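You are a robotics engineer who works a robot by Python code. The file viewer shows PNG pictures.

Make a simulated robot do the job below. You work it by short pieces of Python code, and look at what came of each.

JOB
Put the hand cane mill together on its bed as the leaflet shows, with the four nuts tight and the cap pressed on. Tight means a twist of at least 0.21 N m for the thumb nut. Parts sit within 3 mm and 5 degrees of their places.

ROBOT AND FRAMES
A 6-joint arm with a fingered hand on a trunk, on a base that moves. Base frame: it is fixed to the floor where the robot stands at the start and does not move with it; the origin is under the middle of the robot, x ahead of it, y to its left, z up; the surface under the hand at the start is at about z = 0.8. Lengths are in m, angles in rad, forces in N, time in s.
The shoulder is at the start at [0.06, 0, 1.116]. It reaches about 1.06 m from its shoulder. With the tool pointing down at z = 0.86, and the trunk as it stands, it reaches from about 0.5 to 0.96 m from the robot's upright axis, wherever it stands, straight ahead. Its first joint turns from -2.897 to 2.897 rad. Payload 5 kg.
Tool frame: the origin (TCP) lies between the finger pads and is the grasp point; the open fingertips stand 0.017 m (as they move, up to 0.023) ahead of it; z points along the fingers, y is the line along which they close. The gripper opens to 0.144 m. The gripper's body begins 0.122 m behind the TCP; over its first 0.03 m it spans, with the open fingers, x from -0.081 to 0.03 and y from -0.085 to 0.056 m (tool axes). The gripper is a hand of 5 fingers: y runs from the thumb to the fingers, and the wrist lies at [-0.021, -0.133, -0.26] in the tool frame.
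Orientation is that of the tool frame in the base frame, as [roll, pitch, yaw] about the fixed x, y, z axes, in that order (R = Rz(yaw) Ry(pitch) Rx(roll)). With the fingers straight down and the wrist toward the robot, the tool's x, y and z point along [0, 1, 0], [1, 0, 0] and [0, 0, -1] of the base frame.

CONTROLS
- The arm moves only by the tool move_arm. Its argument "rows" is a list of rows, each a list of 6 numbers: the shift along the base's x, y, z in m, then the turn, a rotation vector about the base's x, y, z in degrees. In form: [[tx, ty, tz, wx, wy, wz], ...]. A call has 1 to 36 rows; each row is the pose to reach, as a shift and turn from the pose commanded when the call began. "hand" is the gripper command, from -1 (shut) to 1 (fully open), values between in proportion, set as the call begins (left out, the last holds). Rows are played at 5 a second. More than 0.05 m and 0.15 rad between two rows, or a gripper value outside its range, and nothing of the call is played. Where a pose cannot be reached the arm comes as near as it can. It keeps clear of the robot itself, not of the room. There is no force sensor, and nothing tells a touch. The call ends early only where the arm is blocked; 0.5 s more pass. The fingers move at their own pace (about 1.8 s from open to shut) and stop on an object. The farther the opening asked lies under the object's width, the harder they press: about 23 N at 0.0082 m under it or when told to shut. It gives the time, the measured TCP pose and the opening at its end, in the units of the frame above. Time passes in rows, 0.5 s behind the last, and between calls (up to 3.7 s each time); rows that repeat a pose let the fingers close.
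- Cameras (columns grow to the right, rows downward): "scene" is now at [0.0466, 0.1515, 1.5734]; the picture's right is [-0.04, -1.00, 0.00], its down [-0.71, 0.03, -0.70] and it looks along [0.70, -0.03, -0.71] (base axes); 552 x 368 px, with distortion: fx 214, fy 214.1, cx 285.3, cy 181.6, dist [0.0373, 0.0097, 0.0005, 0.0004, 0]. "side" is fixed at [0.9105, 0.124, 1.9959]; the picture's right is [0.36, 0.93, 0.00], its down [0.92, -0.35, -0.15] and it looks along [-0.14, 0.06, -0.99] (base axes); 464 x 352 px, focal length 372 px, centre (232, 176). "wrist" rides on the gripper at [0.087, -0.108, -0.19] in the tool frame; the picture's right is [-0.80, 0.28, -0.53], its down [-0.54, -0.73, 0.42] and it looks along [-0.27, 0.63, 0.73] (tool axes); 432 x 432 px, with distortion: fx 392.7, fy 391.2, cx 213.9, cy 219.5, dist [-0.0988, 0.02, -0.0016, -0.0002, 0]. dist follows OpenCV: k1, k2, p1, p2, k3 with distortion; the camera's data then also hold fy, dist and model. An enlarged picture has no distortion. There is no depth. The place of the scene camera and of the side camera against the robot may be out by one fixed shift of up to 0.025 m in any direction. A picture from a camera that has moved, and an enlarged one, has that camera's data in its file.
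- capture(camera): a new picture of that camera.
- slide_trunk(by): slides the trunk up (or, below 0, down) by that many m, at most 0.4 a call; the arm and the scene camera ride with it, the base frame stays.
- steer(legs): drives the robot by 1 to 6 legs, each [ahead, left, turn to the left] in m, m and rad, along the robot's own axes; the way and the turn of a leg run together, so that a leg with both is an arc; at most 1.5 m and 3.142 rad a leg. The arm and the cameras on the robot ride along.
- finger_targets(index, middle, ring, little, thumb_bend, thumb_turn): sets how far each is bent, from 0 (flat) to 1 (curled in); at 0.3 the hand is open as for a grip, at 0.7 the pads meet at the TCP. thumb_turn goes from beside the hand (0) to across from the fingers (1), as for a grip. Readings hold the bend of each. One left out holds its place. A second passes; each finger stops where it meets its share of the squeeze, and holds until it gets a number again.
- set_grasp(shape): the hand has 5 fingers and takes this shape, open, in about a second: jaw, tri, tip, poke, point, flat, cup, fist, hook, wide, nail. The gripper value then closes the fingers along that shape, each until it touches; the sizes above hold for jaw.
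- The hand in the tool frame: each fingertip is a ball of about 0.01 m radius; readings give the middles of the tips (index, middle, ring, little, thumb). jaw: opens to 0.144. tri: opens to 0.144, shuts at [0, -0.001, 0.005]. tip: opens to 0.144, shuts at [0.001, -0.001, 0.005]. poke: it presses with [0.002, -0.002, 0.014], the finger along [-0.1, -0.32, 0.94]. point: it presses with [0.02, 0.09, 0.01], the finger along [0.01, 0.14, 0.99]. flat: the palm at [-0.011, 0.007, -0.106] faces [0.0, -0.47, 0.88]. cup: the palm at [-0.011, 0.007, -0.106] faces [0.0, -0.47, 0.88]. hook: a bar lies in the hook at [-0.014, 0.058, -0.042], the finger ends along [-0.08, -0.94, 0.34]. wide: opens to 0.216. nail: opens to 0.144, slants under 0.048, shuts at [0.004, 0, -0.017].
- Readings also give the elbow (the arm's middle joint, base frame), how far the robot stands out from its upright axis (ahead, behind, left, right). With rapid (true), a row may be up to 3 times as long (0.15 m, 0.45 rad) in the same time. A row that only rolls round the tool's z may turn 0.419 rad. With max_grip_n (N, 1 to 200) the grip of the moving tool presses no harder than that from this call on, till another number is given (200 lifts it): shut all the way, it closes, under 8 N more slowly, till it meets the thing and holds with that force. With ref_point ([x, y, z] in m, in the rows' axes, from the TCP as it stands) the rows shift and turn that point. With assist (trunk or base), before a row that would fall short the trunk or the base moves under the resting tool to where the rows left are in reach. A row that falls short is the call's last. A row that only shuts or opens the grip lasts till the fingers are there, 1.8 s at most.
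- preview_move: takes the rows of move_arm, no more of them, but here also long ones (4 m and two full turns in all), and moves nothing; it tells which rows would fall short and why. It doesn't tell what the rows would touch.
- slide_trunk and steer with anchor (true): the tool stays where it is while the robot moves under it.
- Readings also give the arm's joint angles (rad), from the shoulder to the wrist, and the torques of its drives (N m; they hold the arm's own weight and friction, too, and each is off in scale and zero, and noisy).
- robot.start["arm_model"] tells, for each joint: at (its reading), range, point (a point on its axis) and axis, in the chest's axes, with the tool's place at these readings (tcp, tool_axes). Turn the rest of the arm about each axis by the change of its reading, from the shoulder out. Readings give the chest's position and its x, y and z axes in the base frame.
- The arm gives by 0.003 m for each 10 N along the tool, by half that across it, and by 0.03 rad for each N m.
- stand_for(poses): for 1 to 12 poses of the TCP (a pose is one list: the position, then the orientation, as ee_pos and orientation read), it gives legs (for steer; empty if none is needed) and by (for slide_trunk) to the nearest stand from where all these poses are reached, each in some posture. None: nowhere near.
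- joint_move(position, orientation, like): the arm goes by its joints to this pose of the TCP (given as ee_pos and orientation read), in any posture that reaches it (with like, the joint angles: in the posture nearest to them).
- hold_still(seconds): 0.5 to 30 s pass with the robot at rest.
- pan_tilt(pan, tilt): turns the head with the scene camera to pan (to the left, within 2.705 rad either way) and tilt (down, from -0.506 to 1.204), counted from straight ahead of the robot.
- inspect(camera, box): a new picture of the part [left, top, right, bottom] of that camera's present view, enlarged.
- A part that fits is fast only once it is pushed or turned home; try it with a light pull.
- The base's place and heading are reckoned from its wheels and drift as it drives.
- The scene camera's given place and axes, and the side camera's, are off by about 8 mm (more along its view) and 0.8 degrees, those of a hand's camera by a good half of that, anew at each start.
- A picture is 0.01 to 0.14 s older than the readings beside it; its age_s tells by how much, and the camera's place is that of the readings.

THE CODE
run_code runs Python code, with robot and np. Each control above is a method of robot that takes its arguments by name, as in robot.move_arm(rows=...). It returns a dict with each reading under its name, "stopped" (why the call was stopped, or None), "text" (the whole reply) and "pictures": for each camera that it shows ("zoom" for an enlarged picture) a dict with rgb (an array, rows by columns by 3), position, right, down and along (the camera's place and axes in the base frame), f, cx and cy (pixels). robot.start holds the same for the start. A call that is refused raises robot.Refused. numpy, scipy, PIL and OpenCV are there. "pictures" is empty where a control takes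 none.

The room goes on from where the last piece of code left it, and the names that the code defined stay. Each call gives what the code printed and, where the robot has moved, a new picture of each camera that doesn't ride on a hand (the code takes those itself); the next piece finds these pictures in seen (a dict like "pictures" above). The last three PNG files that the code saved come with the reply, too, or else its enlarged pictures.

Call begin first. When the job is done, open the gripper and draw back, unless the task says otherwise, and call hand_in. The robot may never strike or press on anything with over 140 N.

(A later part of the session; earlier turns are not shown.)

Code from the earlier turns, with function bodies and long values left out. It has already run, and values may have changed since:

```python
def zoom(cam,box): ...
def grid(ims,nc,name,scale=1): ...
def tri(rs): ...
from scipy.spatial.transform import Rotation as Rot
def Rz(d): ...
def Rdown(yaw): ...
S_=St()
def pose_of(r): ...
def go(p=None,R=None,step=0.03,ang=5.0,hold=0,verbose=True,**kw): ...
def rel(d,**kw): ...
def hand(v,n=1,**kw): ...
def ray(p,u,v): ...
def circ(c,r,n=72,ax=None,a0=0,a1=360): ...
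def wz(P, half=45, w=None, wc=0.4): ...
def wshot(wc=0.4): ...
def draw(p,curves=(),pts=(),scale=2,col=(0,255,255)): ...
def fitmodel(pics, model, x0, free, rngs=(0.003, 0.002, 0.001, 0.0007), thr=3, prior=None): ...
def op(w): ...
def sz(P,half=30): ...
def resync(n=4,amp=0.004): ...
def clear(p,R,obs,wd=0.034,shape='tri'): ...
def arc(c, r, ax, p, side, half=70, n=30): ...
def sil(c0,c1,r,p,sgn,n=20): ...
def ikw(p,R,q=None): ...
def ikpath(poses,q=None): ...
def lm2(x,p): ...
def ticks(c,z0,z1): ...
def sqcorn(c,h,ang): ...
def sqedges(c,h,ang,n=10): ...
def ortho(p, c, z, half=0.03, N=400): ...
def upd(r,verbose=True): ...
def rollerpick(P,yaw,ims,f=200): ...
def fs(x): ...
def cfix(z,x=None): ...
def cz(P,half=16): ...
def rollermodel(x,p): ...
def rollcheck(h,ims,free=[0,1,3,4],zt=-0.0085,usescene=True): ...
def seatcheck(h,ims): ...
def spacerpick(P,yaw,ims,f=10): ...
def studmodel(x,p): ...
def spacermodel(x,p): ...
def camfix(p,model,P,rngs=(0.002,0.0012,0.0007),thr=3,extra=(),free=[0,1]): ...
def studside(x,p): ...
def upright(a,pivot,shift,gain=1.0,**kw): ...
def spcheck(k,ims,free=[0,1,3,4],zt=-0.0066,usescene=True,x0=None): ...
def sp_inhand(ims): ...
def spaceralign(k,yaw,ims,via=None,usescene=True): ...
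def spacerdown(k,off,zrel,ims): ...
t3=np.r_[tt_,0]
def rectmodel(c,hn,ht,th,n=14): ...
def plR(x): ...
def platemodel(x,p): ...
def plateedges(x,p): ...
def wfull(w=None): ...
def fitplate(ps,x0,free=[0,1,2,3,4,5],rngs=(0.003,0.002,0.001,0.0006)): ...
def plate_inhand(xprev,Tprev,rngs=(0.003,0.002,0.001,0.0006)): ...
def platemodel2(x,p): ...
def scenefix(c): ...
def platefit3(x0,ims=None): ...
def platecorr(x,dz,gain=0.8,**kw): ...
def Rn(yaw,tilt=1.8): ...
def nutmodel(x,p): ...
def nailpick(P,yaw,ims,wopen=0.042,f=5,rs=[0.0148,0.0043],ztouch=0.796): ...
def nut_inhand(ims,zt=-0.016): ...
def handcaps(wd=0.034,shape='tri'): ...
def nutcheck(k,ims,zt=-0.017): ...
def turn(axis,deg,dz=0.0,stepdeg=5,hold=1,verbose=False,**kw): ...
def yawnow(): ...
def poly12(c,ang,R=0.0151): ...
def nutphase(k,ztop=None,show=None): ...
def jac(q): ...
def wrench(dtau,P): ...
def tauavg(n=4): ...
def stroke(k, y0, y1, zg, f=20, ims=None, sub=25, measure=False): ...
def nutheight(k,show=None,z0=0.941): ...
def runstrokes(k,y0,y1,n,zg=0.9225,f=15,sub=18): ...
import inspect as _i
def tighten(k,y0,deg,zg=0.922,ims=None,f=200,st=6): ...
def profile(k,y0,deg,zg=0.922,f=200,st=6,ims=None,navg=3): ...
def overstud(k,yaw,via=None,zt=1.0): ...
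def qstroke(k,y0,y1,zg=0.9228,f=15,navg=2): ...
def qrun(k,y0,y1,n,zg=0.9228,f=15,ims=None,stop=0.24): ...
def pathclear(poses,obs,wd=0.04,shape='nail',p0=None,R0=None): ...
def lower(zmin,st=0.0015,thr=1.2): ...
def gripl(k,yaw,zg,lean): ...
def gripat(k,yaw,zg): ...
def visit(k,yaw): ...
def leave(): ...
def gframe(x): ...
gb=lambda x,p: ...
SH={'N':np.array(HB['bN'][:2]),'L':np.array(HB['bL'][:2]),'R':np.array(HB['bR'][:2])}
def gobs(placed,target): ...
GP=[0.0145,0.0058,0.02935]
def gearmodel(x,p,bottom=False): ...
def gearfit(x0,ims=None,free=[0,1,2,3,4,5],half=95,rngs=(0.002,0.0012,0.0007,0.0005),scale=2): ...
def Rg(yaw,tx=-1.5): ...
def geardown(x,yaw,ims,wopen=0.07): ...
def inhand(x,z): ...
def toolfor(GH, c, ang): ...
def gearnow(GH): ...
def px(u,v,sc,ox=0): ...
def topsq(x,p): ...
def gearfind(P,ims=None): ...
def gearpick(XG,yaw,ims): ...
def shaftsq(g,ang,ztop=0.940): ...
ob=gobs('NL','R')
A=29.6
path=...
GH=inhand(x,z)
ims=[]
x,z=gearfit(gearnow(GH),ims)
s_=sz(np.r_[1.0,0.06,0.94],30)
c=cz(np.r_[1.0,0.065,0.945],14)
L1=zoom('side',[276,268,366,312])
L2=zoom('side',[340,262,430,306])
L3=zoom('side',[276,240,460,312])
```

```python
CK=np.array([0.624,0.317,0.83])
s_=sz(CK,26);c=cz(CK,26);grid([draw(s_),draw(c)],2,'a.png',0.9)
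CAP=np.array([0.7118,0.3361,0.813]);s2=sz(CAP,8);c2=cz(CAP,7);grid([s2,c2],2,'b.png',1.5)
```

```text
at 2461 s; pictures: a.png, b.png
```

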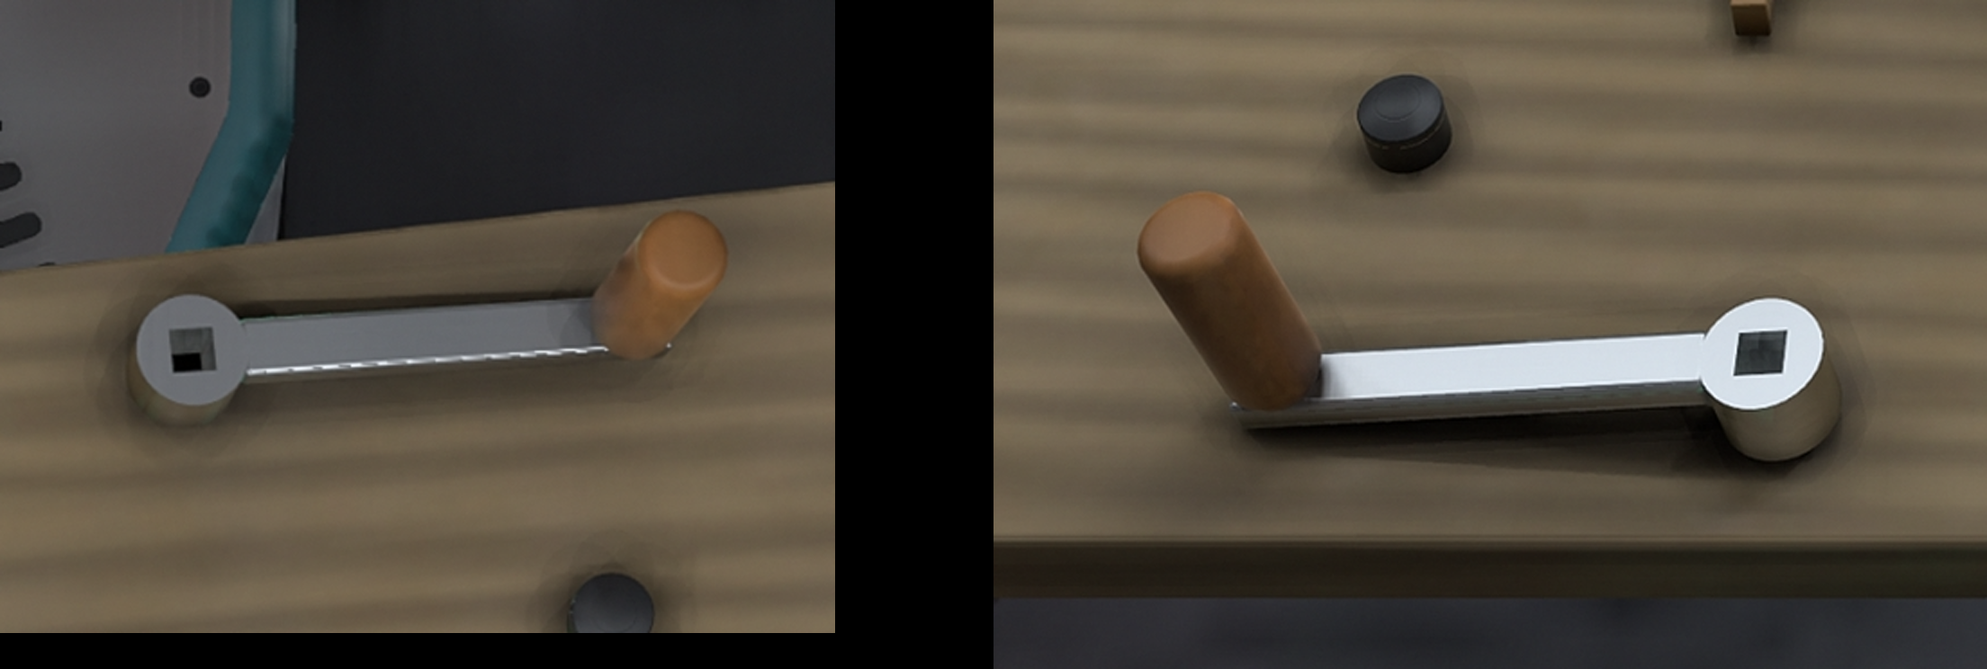

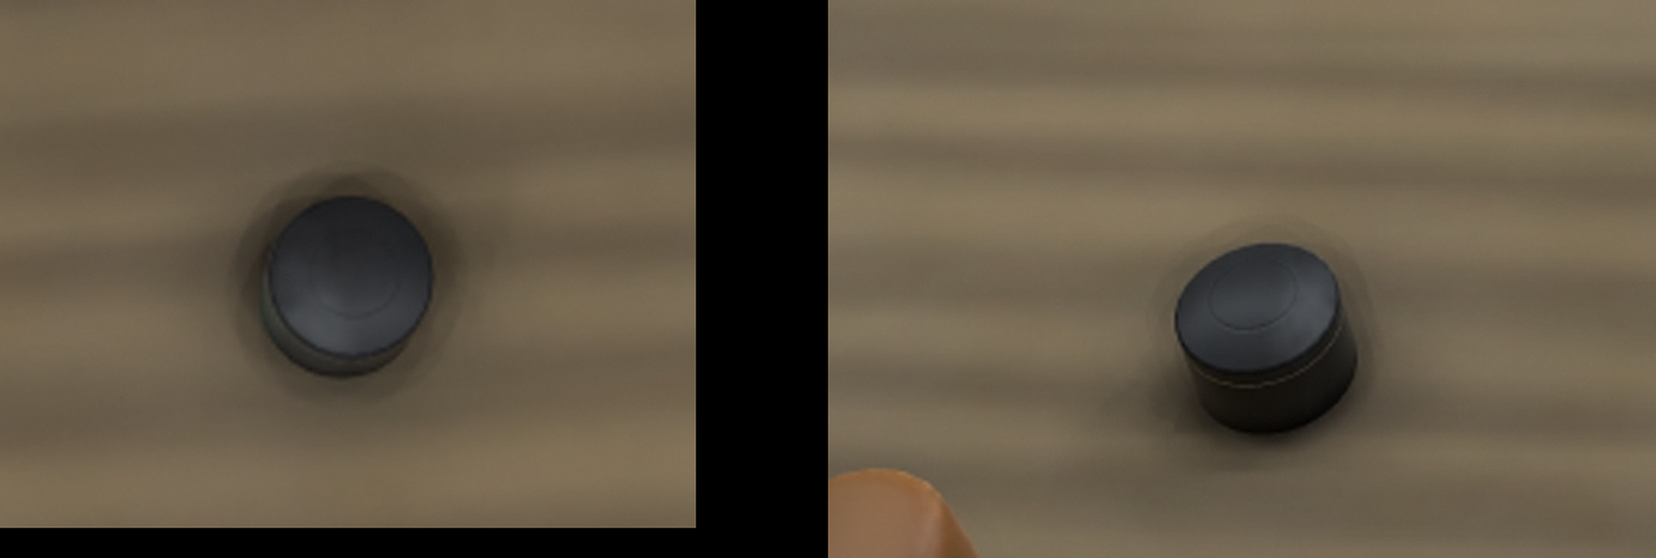

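```python
Hc,r1=tri([ray(s_,*px(192,350,0.9)),ray(c,*px(1762,353,0.9,993.6))]);Ht,r2=tri([ray(s_,*px(683,251,0.9)),ray(c,*px(1188,230,0.9,993.6))])
Ae,r3=tri([ray(s_,*px(669,346,0.9)),ray(c,*px(1232,404,0.9,993.6))])
print(Hc,r1,Ht,r2,Ae,r3)
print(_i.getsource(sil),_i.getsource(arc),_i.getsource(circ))
def crankmodel(x,p,full=True):
    # x: hub top centre, tiltx,tilty,heading | 6 hub r,7 hole half,8 hub h,9 arm half w,10 arm top drop,11 handle dist,12 handle r,13 handle top
    Q=gframe(x);c=x[:3];L=lambda P:(np.array(P)@Q.T+c);a=Q[:,2];out=[]
    aa=np.radians(np.linspace(45,315,50));out.append((L(np.c_[x[6]*np.cos(aa),x[6]*np.sin(aa),0*aa]),False))
    for C,_ in sqedges([0,0,0],x[7],0,12): out.append((L(C),False))
    v=Q.T@(np.array(p['position'])-c);s=-np.sign(v[1])
    out.append((L(np.linspace([0.02,s*x[9],-x[10]],[0.09,s*x[9],-x[10]],30)),False))
    if full:
        out.append((arc(c-a*x[8],x[6],a,p,1,55),False))
        h0=L([x[11],0,0.01]);h1=L([x[11],0,x[13]-0.006]);d=np.cross(a,np.array(p['position'])-h0);d/=np.linalg.norm(d)
        for sg in (1,-1): out.append((np.linspace(h0+sg*d*x[12],h1+sg*d*x[12],15),False))
    return out
d=Ae-Hc;hd=np.arctan2(*(Ht-Hc)[[1,0]]);print(np.degrees(hd))
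tl=np.radians(8)
x0=np.r_[Hc,tl*np.cos(hd),tl*np.sin(hd),hd,0.014,0.0058,0.024,0.008,0.001,0.115,0.011,0.06]
xk,e,n=fitmodel([s_,c],crankmodel,x0,[0,1,2,3,4,5,6,8,11],rngs=(0.004,0.003,0.002))
xk,e,n=fitmodel([s_,c],crankmodel,xk,[0,1,2,3,4,5,6,7,8,9,11,12],rngs=(0.0015,0.001,0.0007))
print(np.round(xk[:3],4),np.degrees(xk[3:6]),np.round(xk[6:]*1e3,1),e,'handle top',gframe(xk).T@(Ht-xk[:3]),'arm end',gframe(xk).T@(Ae-xk[:3]))
grid([draw(q,[C for C,_ in crankmodel(xk,q)]) for q in (s_,c)],2,'a.png',0.9)
```

```text
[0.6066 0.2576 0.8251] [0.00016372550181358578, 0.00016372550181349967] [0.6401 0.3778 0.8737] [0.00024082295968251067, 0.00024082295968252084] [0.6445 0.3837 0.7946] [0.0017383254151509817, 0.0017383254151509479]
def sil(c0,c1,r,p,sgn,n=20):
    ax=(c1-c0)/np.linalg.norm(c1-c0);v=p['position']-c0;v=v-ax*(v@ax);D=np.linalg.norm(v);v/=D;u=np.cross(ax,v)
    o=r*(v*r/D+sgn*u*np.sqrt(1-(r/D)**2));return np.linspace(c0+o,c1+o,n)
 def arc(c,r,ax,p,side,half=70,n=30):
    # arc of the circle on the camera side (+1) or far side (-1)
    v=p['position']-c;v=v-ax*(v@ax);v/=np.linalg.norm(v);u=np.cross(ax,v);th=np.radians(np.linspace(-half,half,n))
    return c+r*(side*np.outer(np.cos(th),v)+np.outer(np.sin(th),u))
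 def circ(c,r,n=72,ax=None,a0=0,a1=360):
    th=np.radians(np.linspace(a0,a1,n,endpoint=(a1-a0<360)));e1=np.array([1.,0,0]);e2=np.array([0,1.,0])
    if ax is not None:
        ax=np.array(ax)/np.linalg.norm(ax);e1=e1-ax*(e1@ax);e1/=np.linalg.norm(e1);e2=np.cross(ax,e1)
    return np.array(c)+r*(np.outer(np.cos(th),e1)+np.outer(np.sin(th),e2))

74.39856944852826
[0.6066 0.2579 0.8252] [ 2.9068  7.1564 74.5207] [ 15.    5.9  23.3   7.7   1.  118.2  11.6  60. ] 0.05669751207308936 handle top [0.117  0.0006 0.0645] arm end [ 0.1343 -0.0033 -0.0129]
at 2461 s; pictures: a.png
```

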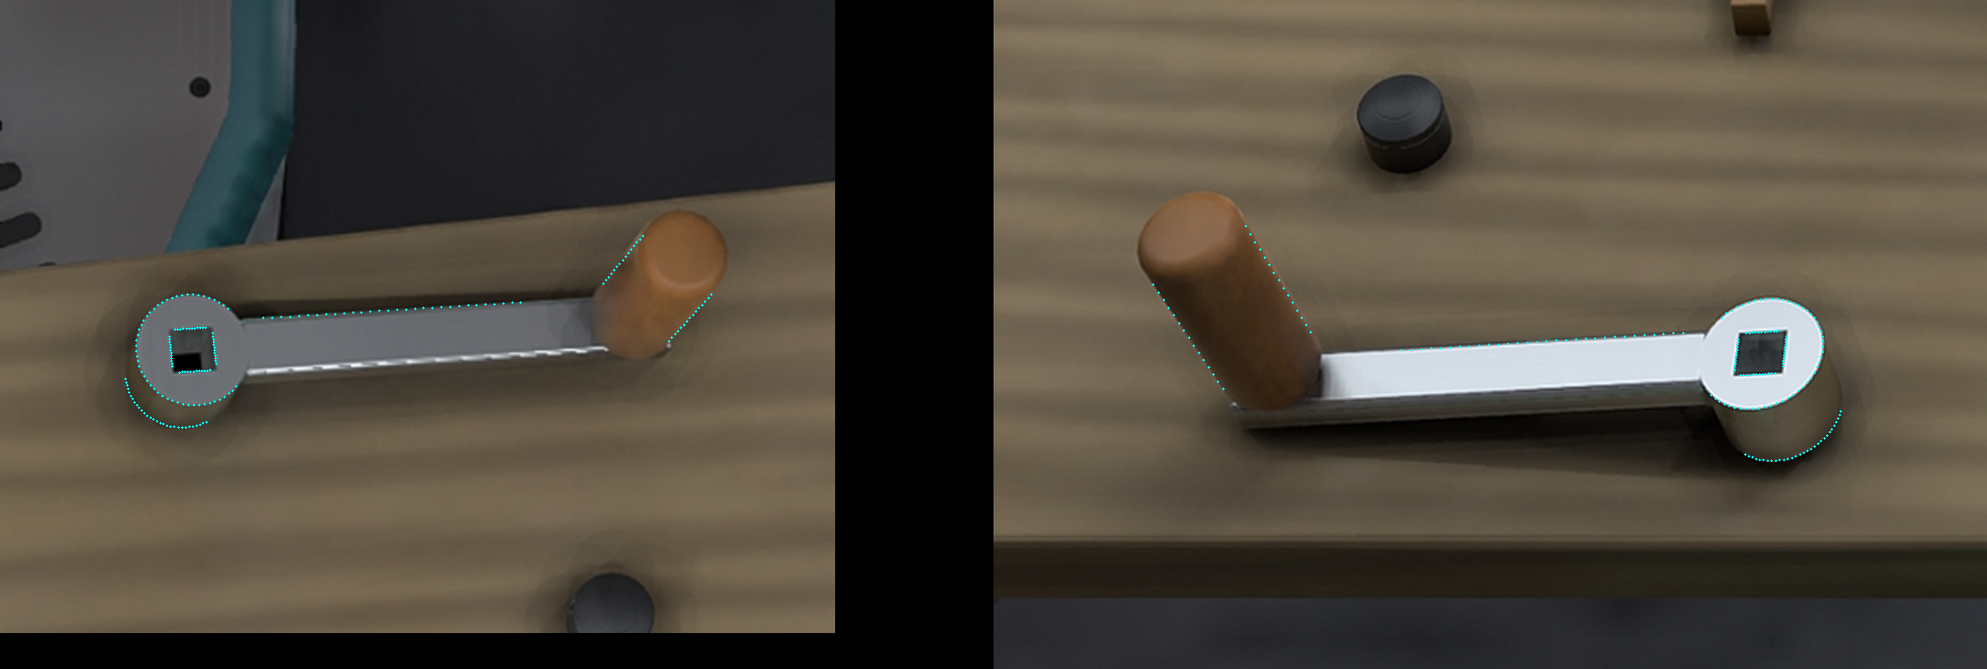

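```python
XK=xk.copy();Qk=gframe(XK)
# tool axes in crank frame: x along arm, y to the right of the arm (+n), z down
Rk=np.array([[1,0,0],[0,-1,0],[0,0,-1.]])@Rot.from_euler('x',-1.5*0,degrees=True).as_matrix()
def crankgrip(x,xa,dz=0):
    Q=gframe(x);R=Q@Rk;return x[:3]+Q@[xa,0,-0.005+dz]-R@[0,-0.0005,0.005],R
for xa in (0.035,0.045,0.055):
    p,R=crankgrip(XK,xa);print(xa,p,np.round(R,3).tolist())
    for dz in (0,0.03,0.07,0.15):
        q,e=ikw(p+[0,0,dz],R,np.array([-0.73,-0.22,0,2.5,-1.16,0.77,1.54]));print('   ',dz,np.round(q,2),round(e,4))
    Q=gframe(XK);print('   ball z',[(p+R@t)[2].round(4) for t in ([0.012,0.018,0.006],[-0.012,0.018,0.006],[0,-0.019,0.004])])
    xf=np.r_[SH['N'],0.963,0,0,np.radians(75),XK[6:]];p,R=crankgrip(xf,xa)
    print('  final',p,[(dz,np.round(ikw(p+[0,0,dz],R,np.array([0,0.4,0,1.4,-0.4,1,0.2]))[0],2),round(clear(p+[0,0,dz],R,gobs('NLR','N'),0.03,'tri')[0],4),clear(p+[0,0,dz],R,gobs('NLR','N'),0.03,'tri')[1]) for dz in (0,0.045)])
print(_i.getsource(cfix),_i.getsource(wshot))
```

```text
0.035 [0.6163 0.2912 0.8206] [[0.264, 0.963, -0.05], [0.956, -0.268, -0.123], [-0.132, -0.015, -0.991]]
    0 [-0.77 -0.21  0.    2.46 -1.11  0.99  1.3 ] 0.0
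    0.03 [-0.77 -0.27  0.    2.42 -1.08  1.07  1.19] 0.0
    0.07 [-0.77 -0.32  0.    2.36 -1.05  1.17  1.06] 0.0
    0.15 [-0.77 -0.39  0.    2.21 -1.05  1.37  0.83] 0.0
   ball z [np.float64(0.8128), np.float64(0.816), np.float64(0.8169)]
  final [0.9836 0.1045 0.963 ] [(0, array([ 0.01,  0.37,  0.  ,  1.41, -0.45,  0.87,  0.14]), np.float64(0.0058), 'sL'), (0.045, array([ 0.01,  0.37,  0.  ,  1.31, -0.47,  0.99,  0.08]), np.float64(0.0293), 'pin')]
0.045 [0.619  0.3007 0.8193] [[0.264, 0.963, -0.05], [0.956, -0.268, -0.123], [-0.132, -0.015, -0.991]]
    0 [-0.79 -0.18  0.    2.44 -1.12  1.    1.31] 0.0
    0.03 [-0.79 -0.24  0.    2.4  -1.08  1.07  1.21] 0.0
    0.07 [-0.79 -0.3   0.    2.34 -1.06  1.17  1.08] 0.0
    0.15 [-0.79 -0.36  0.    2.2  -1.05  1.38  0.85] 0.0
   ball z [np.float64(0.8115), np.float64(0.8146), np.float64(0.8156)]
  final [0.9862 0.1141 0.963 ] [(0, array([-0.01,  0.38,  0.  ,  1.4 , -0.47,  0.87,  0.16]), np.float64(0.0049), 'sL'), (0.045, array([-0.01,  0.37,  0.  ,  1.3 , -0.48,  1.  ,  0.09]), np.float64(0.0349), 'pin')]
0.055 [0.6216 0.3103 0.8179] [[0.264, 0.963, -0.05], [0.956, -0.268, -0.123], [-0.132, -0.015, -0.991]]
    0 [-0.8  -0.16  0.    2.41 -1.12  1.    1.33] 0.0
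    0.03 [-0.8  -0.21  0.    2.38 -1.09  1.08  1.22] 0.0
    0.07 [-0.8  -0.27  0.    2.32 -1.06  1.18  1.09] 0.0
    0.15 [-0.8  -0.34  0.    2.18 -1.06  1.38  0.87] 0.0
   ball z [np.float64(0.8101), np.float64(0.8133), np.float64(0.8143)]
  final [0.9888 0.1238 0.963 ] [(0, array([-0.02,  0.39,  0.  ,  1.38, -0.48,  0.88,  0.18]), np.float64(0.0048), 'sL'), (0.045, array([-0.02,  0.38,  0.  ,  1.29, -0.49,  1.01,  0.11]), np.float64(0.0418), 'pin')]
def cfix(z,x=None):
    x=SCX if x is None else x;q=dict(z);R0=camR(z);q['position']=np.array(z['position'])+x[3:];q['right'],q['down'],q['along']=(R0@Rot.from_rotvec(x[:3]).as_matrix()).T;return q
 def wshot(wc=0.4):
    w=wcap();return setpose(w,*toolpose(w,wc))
at 2461 s; pictures: none, as the robot has not moved
```

```python
pk,Rk_=crankgrip(XK,0.036)
path=[([0.78,0.12,1.02],Rdown(-5)),([0.68,0.28,0.98],Rk_),(pk-Rk_[:,2]*0.10,Rk_),(pk-Rk_[:,2]*0.05,Rk_),(pk,Rk_)]
ikpath(path)
rows=[[float(v) for v in np.r_[np.array(p)-S_.p,Rot.from_matrix(R_@S_.R.T).as_rotvec(degrees=True)]] for p,R_ in path]
print(robot.preview_move(rows=rows)['text'])
hand(op(0.036),n=1,verbose=False)
for p,R_ in path[:3]: go(p,R_,hold=1)
w=wshot();z=wz(XK[:3]+Qk@[0.06,0,0.01],130,w)
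grid([w,draw(z,[C for C,_ in crankmodel(XK,z)])],2,'a.png',1.1)
```

```text
[0.78 0.12 1.02] q [ 0.04 -0.22  0.    1.96 -0.28  0.89 -0.16] err 0.0000 min|q6| 0.89
[0.68 0.28 0.98] q [-0.62 -0.27  0.    2.09 -0.99  1.26  0.74] err 0.0000 min|q6| 0.90
[0.6216 0.3045 0.9196] q [-0.79 -0.31  0.    2.28 -1.05  1.25  0.99] err 0.0000 min|q6| 1.25
[0.6191 0.2983 0.87  ] q [-0.78 -0.28  0.    2.38 -1.07  1.12  1.13] err 0.0000 min|q6| 1.12
[0.6166 0.2921 0.8205] q [-0.77 -0.21  0.    2.46 -1.11  0.99  1.3 ] err 0.0000 min|q6| 0.99
every row is in reach
fingertips at the last pose, as now bent (base frame): [[0.664, 0.291, 0.813], [0.657, 0.267, 0.817], [0.602, 0.269, 0.904], [0.598, 0.256, 0.915], [0.572, 0.303, 0.818]]
t=2464.4 pos [0.7822 0.1201 1.0208] err mm [2.2 0.1 0.8] deg [ 0.11 -0.04  0.03] w 0.0379 stop None
t=2466.2 pos [0.6801 0.2799 0.9797] err mm [ 0.1 -0.1 -0.3] deg [-0.08 -0.21 -0.12] w 0.0379 stop None
t=2467.3 pos [0.621  0.3022 0.9194] err mm [-0.6 -2.3 -0.2] deg [ 0.04 -0.24 -0.01] w 0.0379 stop None
at 2467 s; pictures: scene, side, a.png
```

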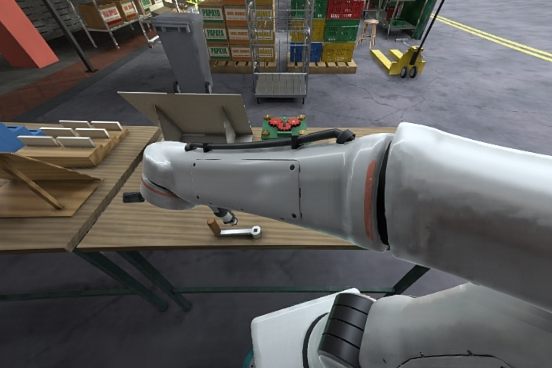

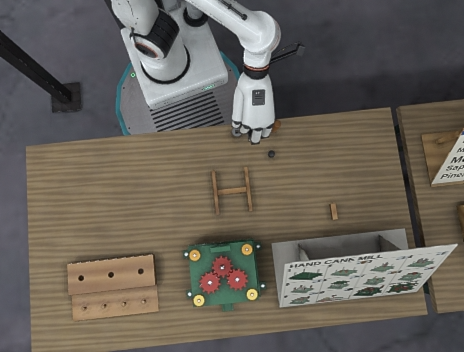

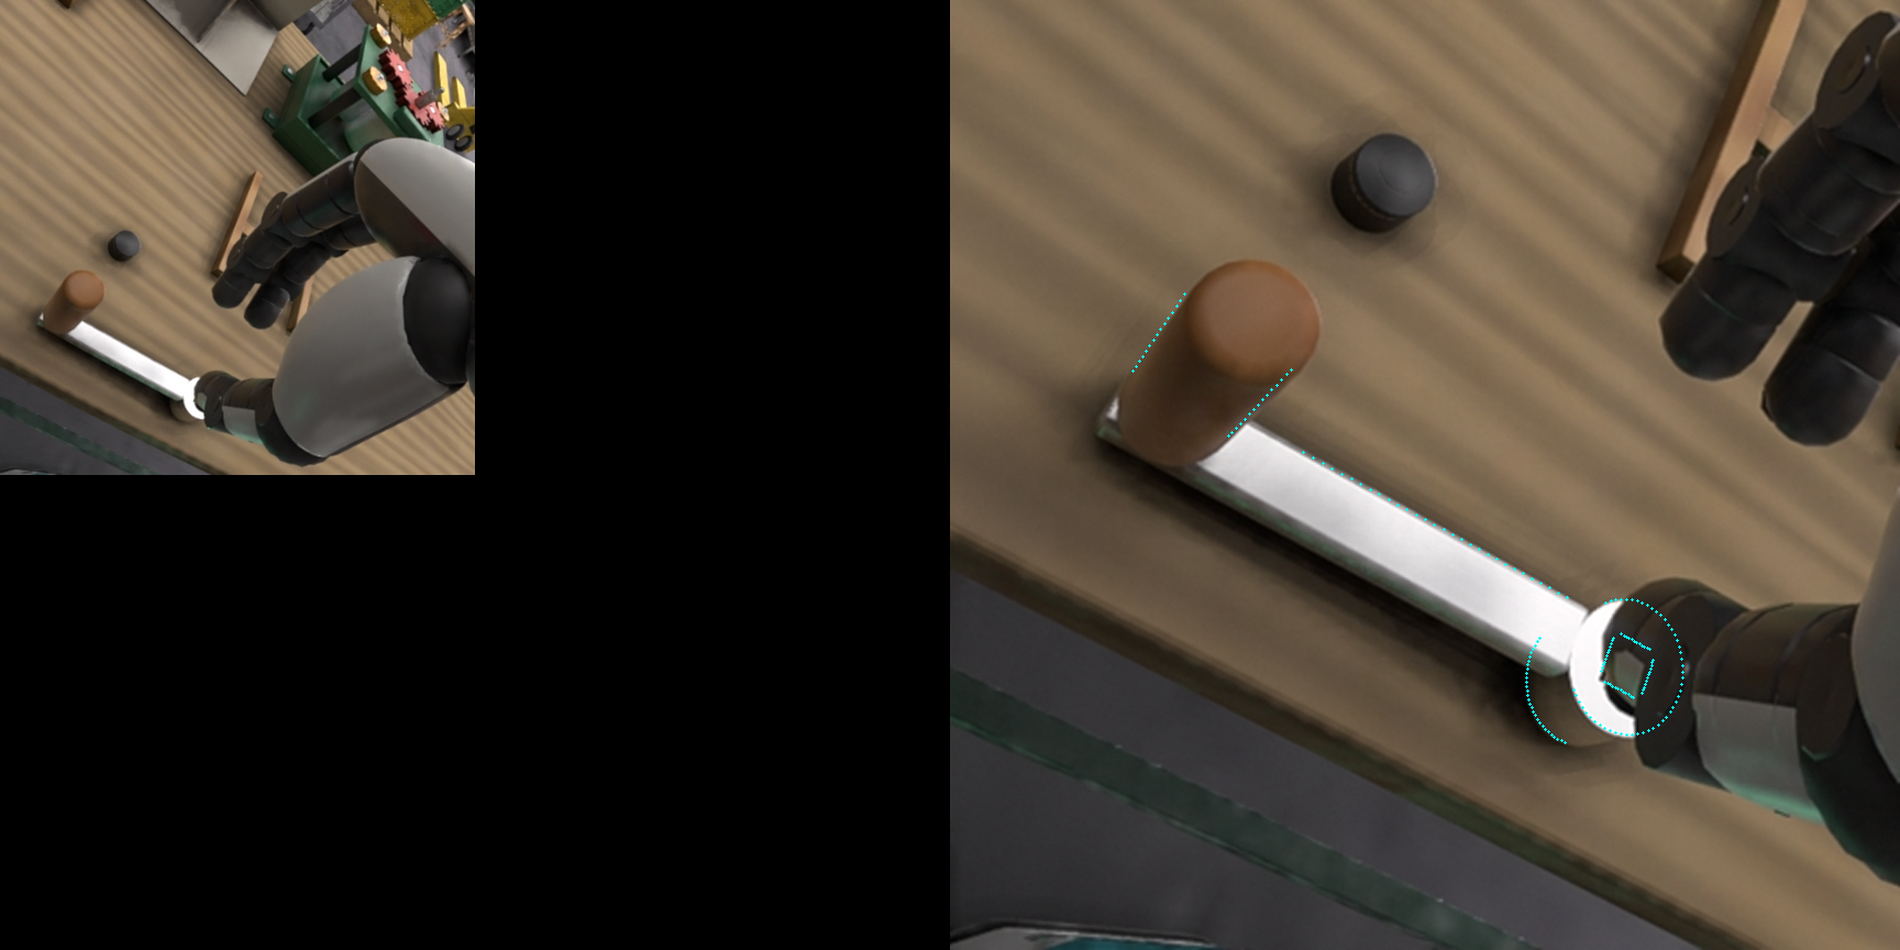

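```python
resync(4)
go(pk-Rk_[:,2]*0.03,Rk_,step=0.015,hold=1);go(pk+[0,0,0.004],step=0.006,hold=1)
lower(pk[2]-0.0001,0.001,0.9)
w=wshot();z=wz(XK[:3]+Qk@[0.04,0,0.0],110,w);c=cz(XK[:3]+Qk@[0.03,0,0.0],16)
grid([draw(q,[C for C,_ in crankmodel(XK,q)]) for q in (z,c)],2,'a.png',0.9);print(S_.r['fingertips'],S_.r['ee_pos'],pk)
```

```text
resync [-0.2783 -0.1477  0.1535] [0.1383 0.0258 0.0685]
t=2470.8 pos [0.6178 0.297  0.8503] err mm [-0.3  1.2  0.1] deg [0.18 0.07 0.06] w 0.0379 stop None
t=2472.2 pos [0.6165 0.2914 0.8247] err mm [-0.1 -0.7  0.2] deg [0.18 0.07 0.06] w 0.0379 stop None
[(0.8235, 0.824, 0.6, -0.2), (0.8225, 0.8235, 0.3, -0.3), (0.8215, 0.8213, -0.1, -0.2), (0.8205, 0.8204, 0.4, 0.0)]
[[0.0123, 0.0283, 0.0047], [-0.0129, 0.0284, 0.0047], [-0.0352, -0.0102, -0.0789], [-0.0511, -0.0106, -0.0876], [-0.0002, -0.0295, 0.0034]] [0.6166, 0.2922, 0.8204] [0.6166 0.2921 0.8205]
at 2475 s; pictures: scene, side, a.png
```

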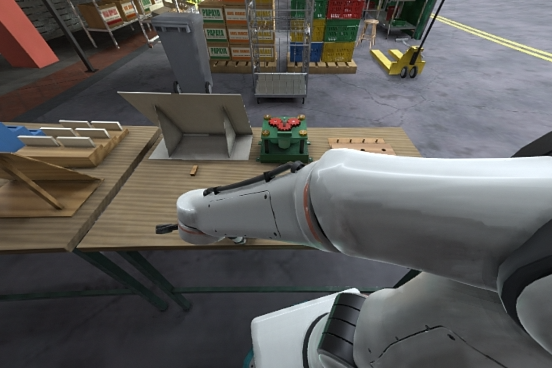

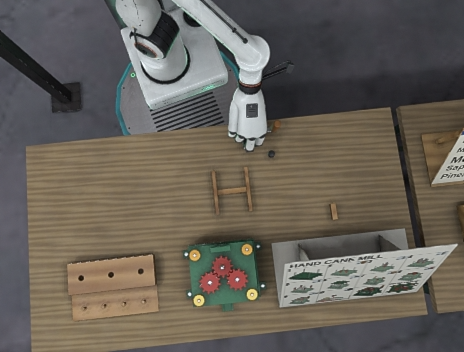

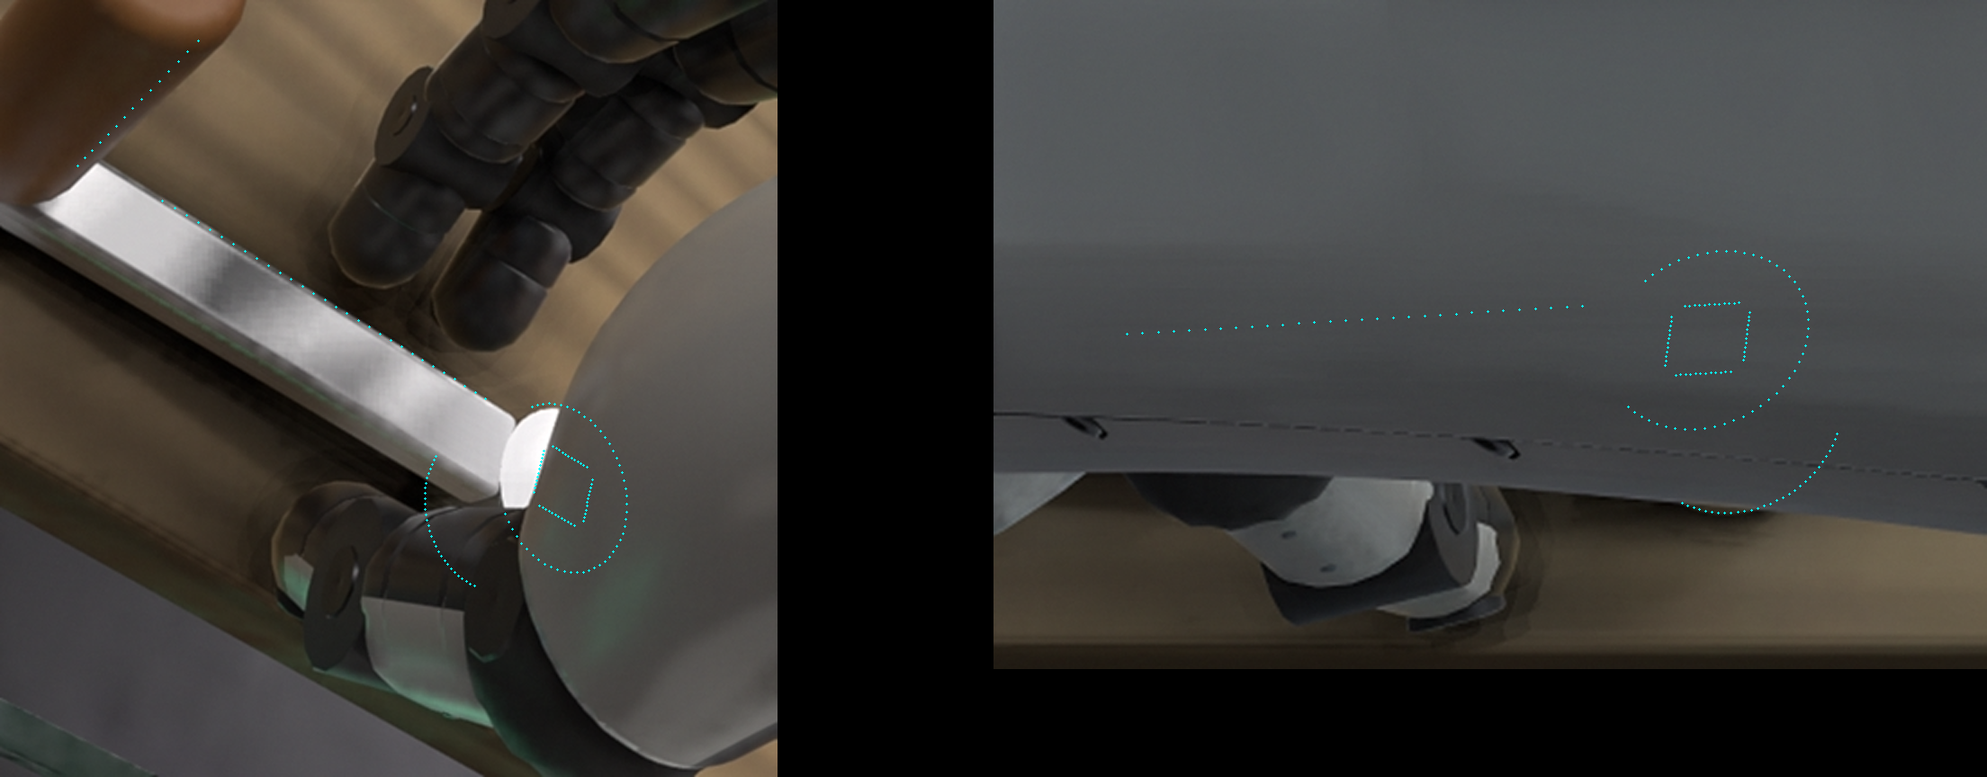

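```python
rel([0,0,-0.0006],verbose=False)
hand(-1,n=3,max_grip_n=6);print(S_.r['fingertips'])
hand(-1,n=2,max_grip_n=20);print(S_.r['fingertips'])
def crankw(x,p):
    Q=gframe(x);c=x[:3];L=lambda P:(np.array(P)@Q.T+c);a=Q[:,2];out=[]
    v=Q.T@(np.array(p['position'])-c);s=-np.sign(v[1])
    out.append((L(np.linspace([0.058,s*x[9],-x[10]],[0.1,s*x[9],-x[10]],25)),False))
    out.append((L(np.linspace([0.058,-s*x[9],-0.0083],[0.11,-s*x[9],-0.0083],25)),False))
    for sg in (1,-1): out.append((sil(L([x[11],0,0.008]),L([x[11],0,0.055]),x[12],p,sg,25),False))
    out.append((arc(L([x[11],0,0.063]),x[12]-0.0012,a,p,-1,60,25),False))
    aa=np.radians(np.linspace(-15,70,20));out.append((L(np.c_[x[6]*np.cos(aa),-x[6]*np.sin(aa),0*aa]),False))
    return out
z0=wz(XK[:3]+Qk@[0.07,0,0.02],140)
p0,R0=pose_of(S_.r);KH=(R0.T@(XK[:3]-p0),R0.T@Qk)
rel([0,0,0.02],step=0.004,hold=2);print(S_.r['fingertips'])
def cranknow(KH):
    p,R=pose_of(S_.r);Q=R@KH[1];a=Q[:,2];Q0=Rot.from_rotvec(np.cross([0,0,1.],a)).as_matrix();Z=Q0.T@Q
    return np.r_[p+R@KH[0],a[0]/a[2],a[1]/a[2],np.arctan2(Z[1,0],Z[0,0]),XK[6:]]
x=cranknow(KH);z1=wz(x[:3]+gframe(x)@[0.07,0,0.02],140)
grid([draw(z0,[C for C,_ in crankw(XK,z0)]),draw(z1,[C for C,_ in crankw(x,z1)])],2,'a.png',1.1)
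```

```text
t=2477.3 pos [0.6188 0.2917 0.82  ] err mm [ 2.2 -0.4  0.1] deg [ 0.15 -0.04  0.08] w 0.0115 stop None
[[0.0135, 0.0138, 0.006], [-0.0113, 0.0142, 0.0064], [-0.0352, -0.01, -0.0842], [-0.0507, -0.011, -0.0926], [0.0001, -0.0181, 0.0042]]
t=2478.2 pos [0.6192 0.2916 0.8201] err mm [ 2.6 -0.5  0.2] deg [ 0.1  -0.02  0.13] w 0.009 stop None
[[0.0128, 0.0129, 0.0063], [-0.0128, 0.0127, 0.0061], [-0.0348, -0.007, -0.0933], [-0.0526, -0.0076, -0.1002], [0.0004, -0.0182, 0.004]]
t=2479.9 pos [0.618  0.2909 0.8405] err mm [ 1.4 -1.2  0.6] deg [-0.19  0.23 -0.  ] w 0.0091 stop None
[[0.0127, 0.0137, 0.0061], [-0.0128, 0.0127, 0.0061], [-0.0359, -0.0061, -0.0926], [-0.0526, -0.0076, -0.1002], [0.0004, -0.0182, 0.004]]
at 2480 s; pictures: scene, side, a.png
```

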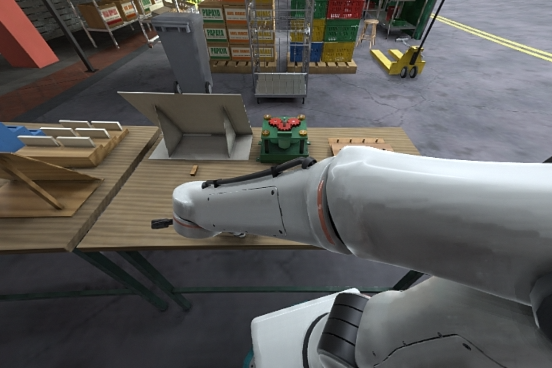

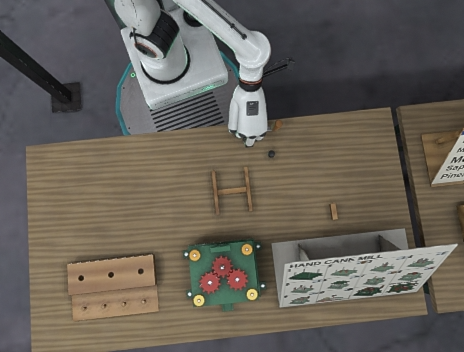

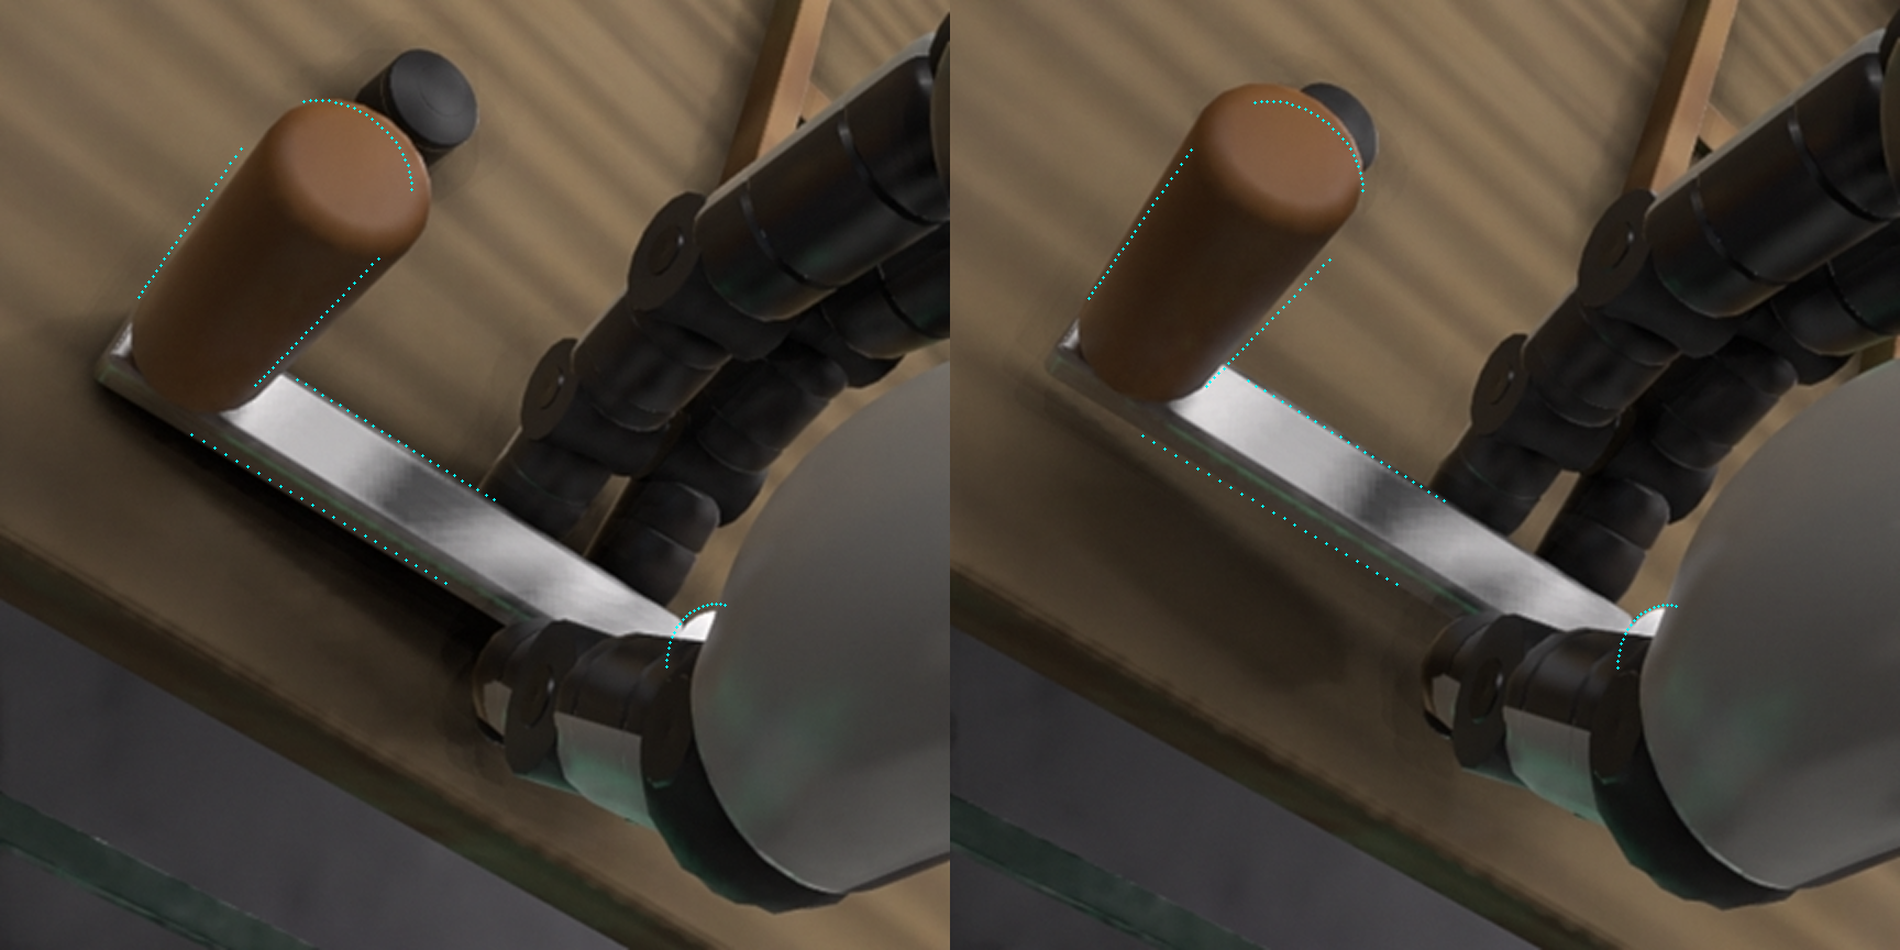

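```python
def ktool(KH,c,head):
    R=Rz(head)@KH[1].T;return np.array(c)-R@KH[0],R
path=[(S_.p+[0.01,0,0.06],S_.R),ktool(KH,[0.74,0.2,0.96],80),ktool(KH,[0.82,0.08,0.99],105)]
ikpath(path)
for p,R_ in path: go(p,R_,step=0.015,ang=3,verbose=False)
hand(-1,n=1)
x=cranknow(KH);z=wz(x[:3]+gframe(x)@[0.07,0,0.02],140);c=cz(x[:3]+gframe(x)@[0.055,0,0.015],24)
grid([draw(z,[C for C,_ in crankw(x,z)]),draw(c,[C for C,_ in crankmodel(x,c)])],2,'a.png',0.9)
```

```text
[0.6266 0.2921 0.8999] q [-0.75 -0.31  0.    2.33 -1.05  1.17  1.02] err 0.0000 min|q6| 1.08
[0.7494 0.2351 0.9597] q [-0.32 -0.23  0.    2.12 -0.66  0.84  0.53] err 0.0000 min|q6| 0.84
[0.8137 0.1158 0.9897] q [ 0.15 -0.07  0.    1.89  0.13  0.88 -0.84] err 0.0000 min|q6| 0.75
t=2486.5 pos [0.8158 0.1142 0.9898] err mm [ 2.1 -1.6  0.1] deg [-0.26  0.16 -0.23] w 0.0093 stop None
at 2487 s; pictures: scene, side, a.png
```

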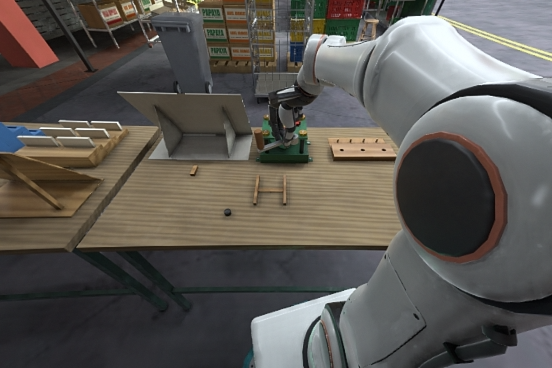

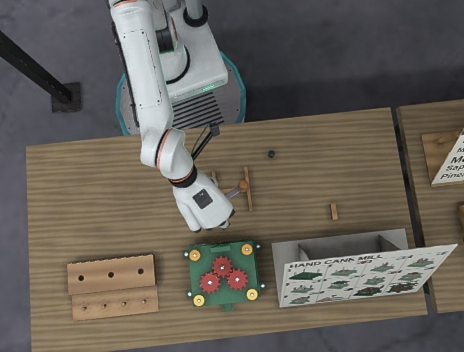

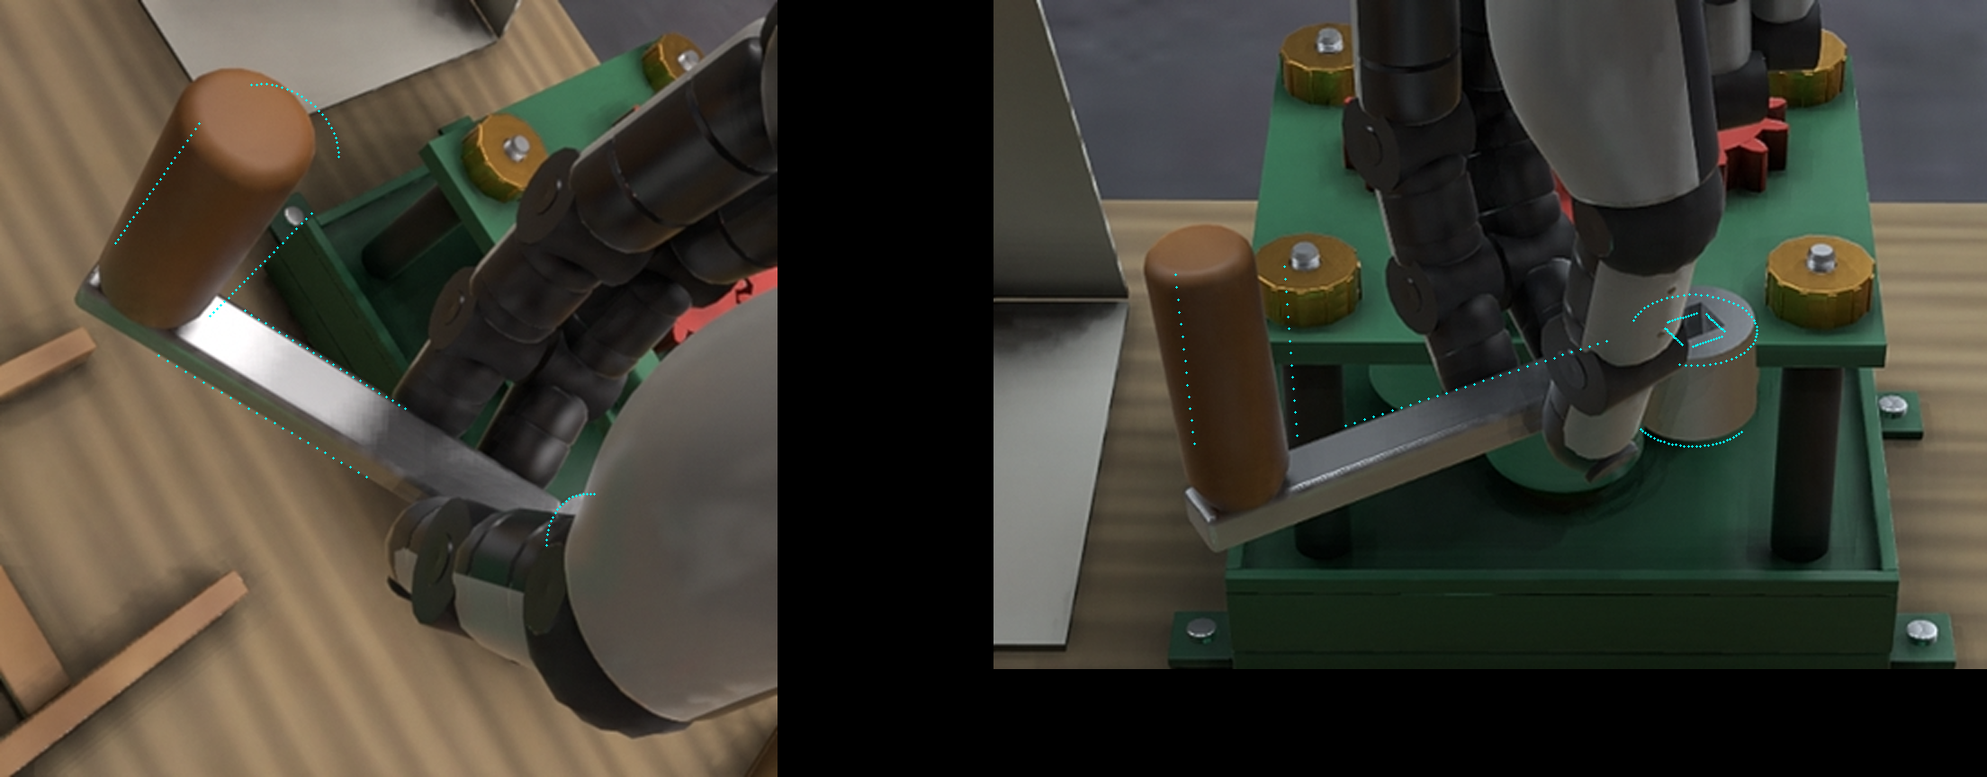

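```python
def crankall(x,p):
    Q=gframe(x);c=x[:3];L=lambda P:(np.array(P)@Q.T+c);a=Q[:,2];out=[]
    v=Q.T@(np.array(p['position'])-c);s=-np.sign(v[1]);wr=np.linalg.norm(v)<0.35
    out.append((L(np.linspace([0.064,s*x[9],-x[10]],[0.1,s*x[9],-x[10]],25)),False))
    out.append((L(np.linspace([0.058,-s*x[9],-x[14]],[0.12,-s*x[9],-x[14]],30)),False))
    for sg in (1,-1): out.append((sil(L([x[11],0,0.008]),L([x[11],0,0.055]),x[12],p,sg,25),False))
    out.append((arc(L([x[11],0,x[13]]),x[12]-0.0012,a,p,-1,60,25),False))
    if not wr:
        aa=np.radians(np.linspace(110,270,30));out.append((L(np.c_[x[6]*np.cos(aa),x[6]*np.sin(aa),0*aa]),False))
        out.append((arc(c-a*x[8],x[6],a,p,1,50),False))
        sl=[sil(L([0,0,-0.002]),L([0,0,-0.021]),x[6],p,sg,12) for sg in (1,-1)]
        out.append((min(sl,key=lambda C:(Q.T@(C.mean(0)-c))[0]),False))
    return out
XK=np.r_[XK[:13],0.063,0.0083]
x=cranknow(KH);Q=gframe(x)
# start: pitch 4 deg about the pinch
def pitched(x,deg):
    Q=gframe(x);piv=x[:3]+Q@[0.036,0,-0.005];Q2=Q@Rot.from_euler('y',deg,degrees=True).as_matrix();a=Q2[:,2];y=x.copy();y[:3]=piv-Q2@[0.036,0,-0.005];y[3:5]=a[:2]/a[2];return y
best=None
for dg in (2,4,6):
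    y,e,n=fitmodel([z,c],crankall,pitched(x,dg),[0,1,2,3,4,5],rngs=(0.003,0.002,0.0012))
    print(dg,np.round(y[:3],4),np.round(np.degrees(y[3:6]),2),e,n)
    if best is None or e<best[1]: best=(y,e)
y,e,n=fitmodel([z,c],crankall,best[0],[0,1,2,3,4,5,9,11,12,13,14],rngs=(0.0012,0.0008,0.0006));print(np.round(y[:3],4),np.round(np.degrees(y[3:6]),2),np.round(y[6:]*1e3,1),e,n)
grid([draw(q,[C for C,_ in crankall(y,q)]) for q in (z,c)],2,'a.png',0.9)
```

```text
2 [0.8211 0.0793 0.9928] [  1.09   4.46 103.07] 0.1685967662158892 326
4 [0.8211 0.0793 0.9928] [  1.1    4.46 103.09] 0.1453179950076014 325
6 [0.8211 0.0793 0.9928] [  1.08   4.46 103.08] 0.17731694103113188 326
[0.8183 0.0805 0.995 ] [  1.     4.73 101.69] [ 15.    5.9  23.3   7.1   1.  116.3  11.9  60.8  10.3] 0.09990764806723262 311
at 2487 s; pictures: a.png
```

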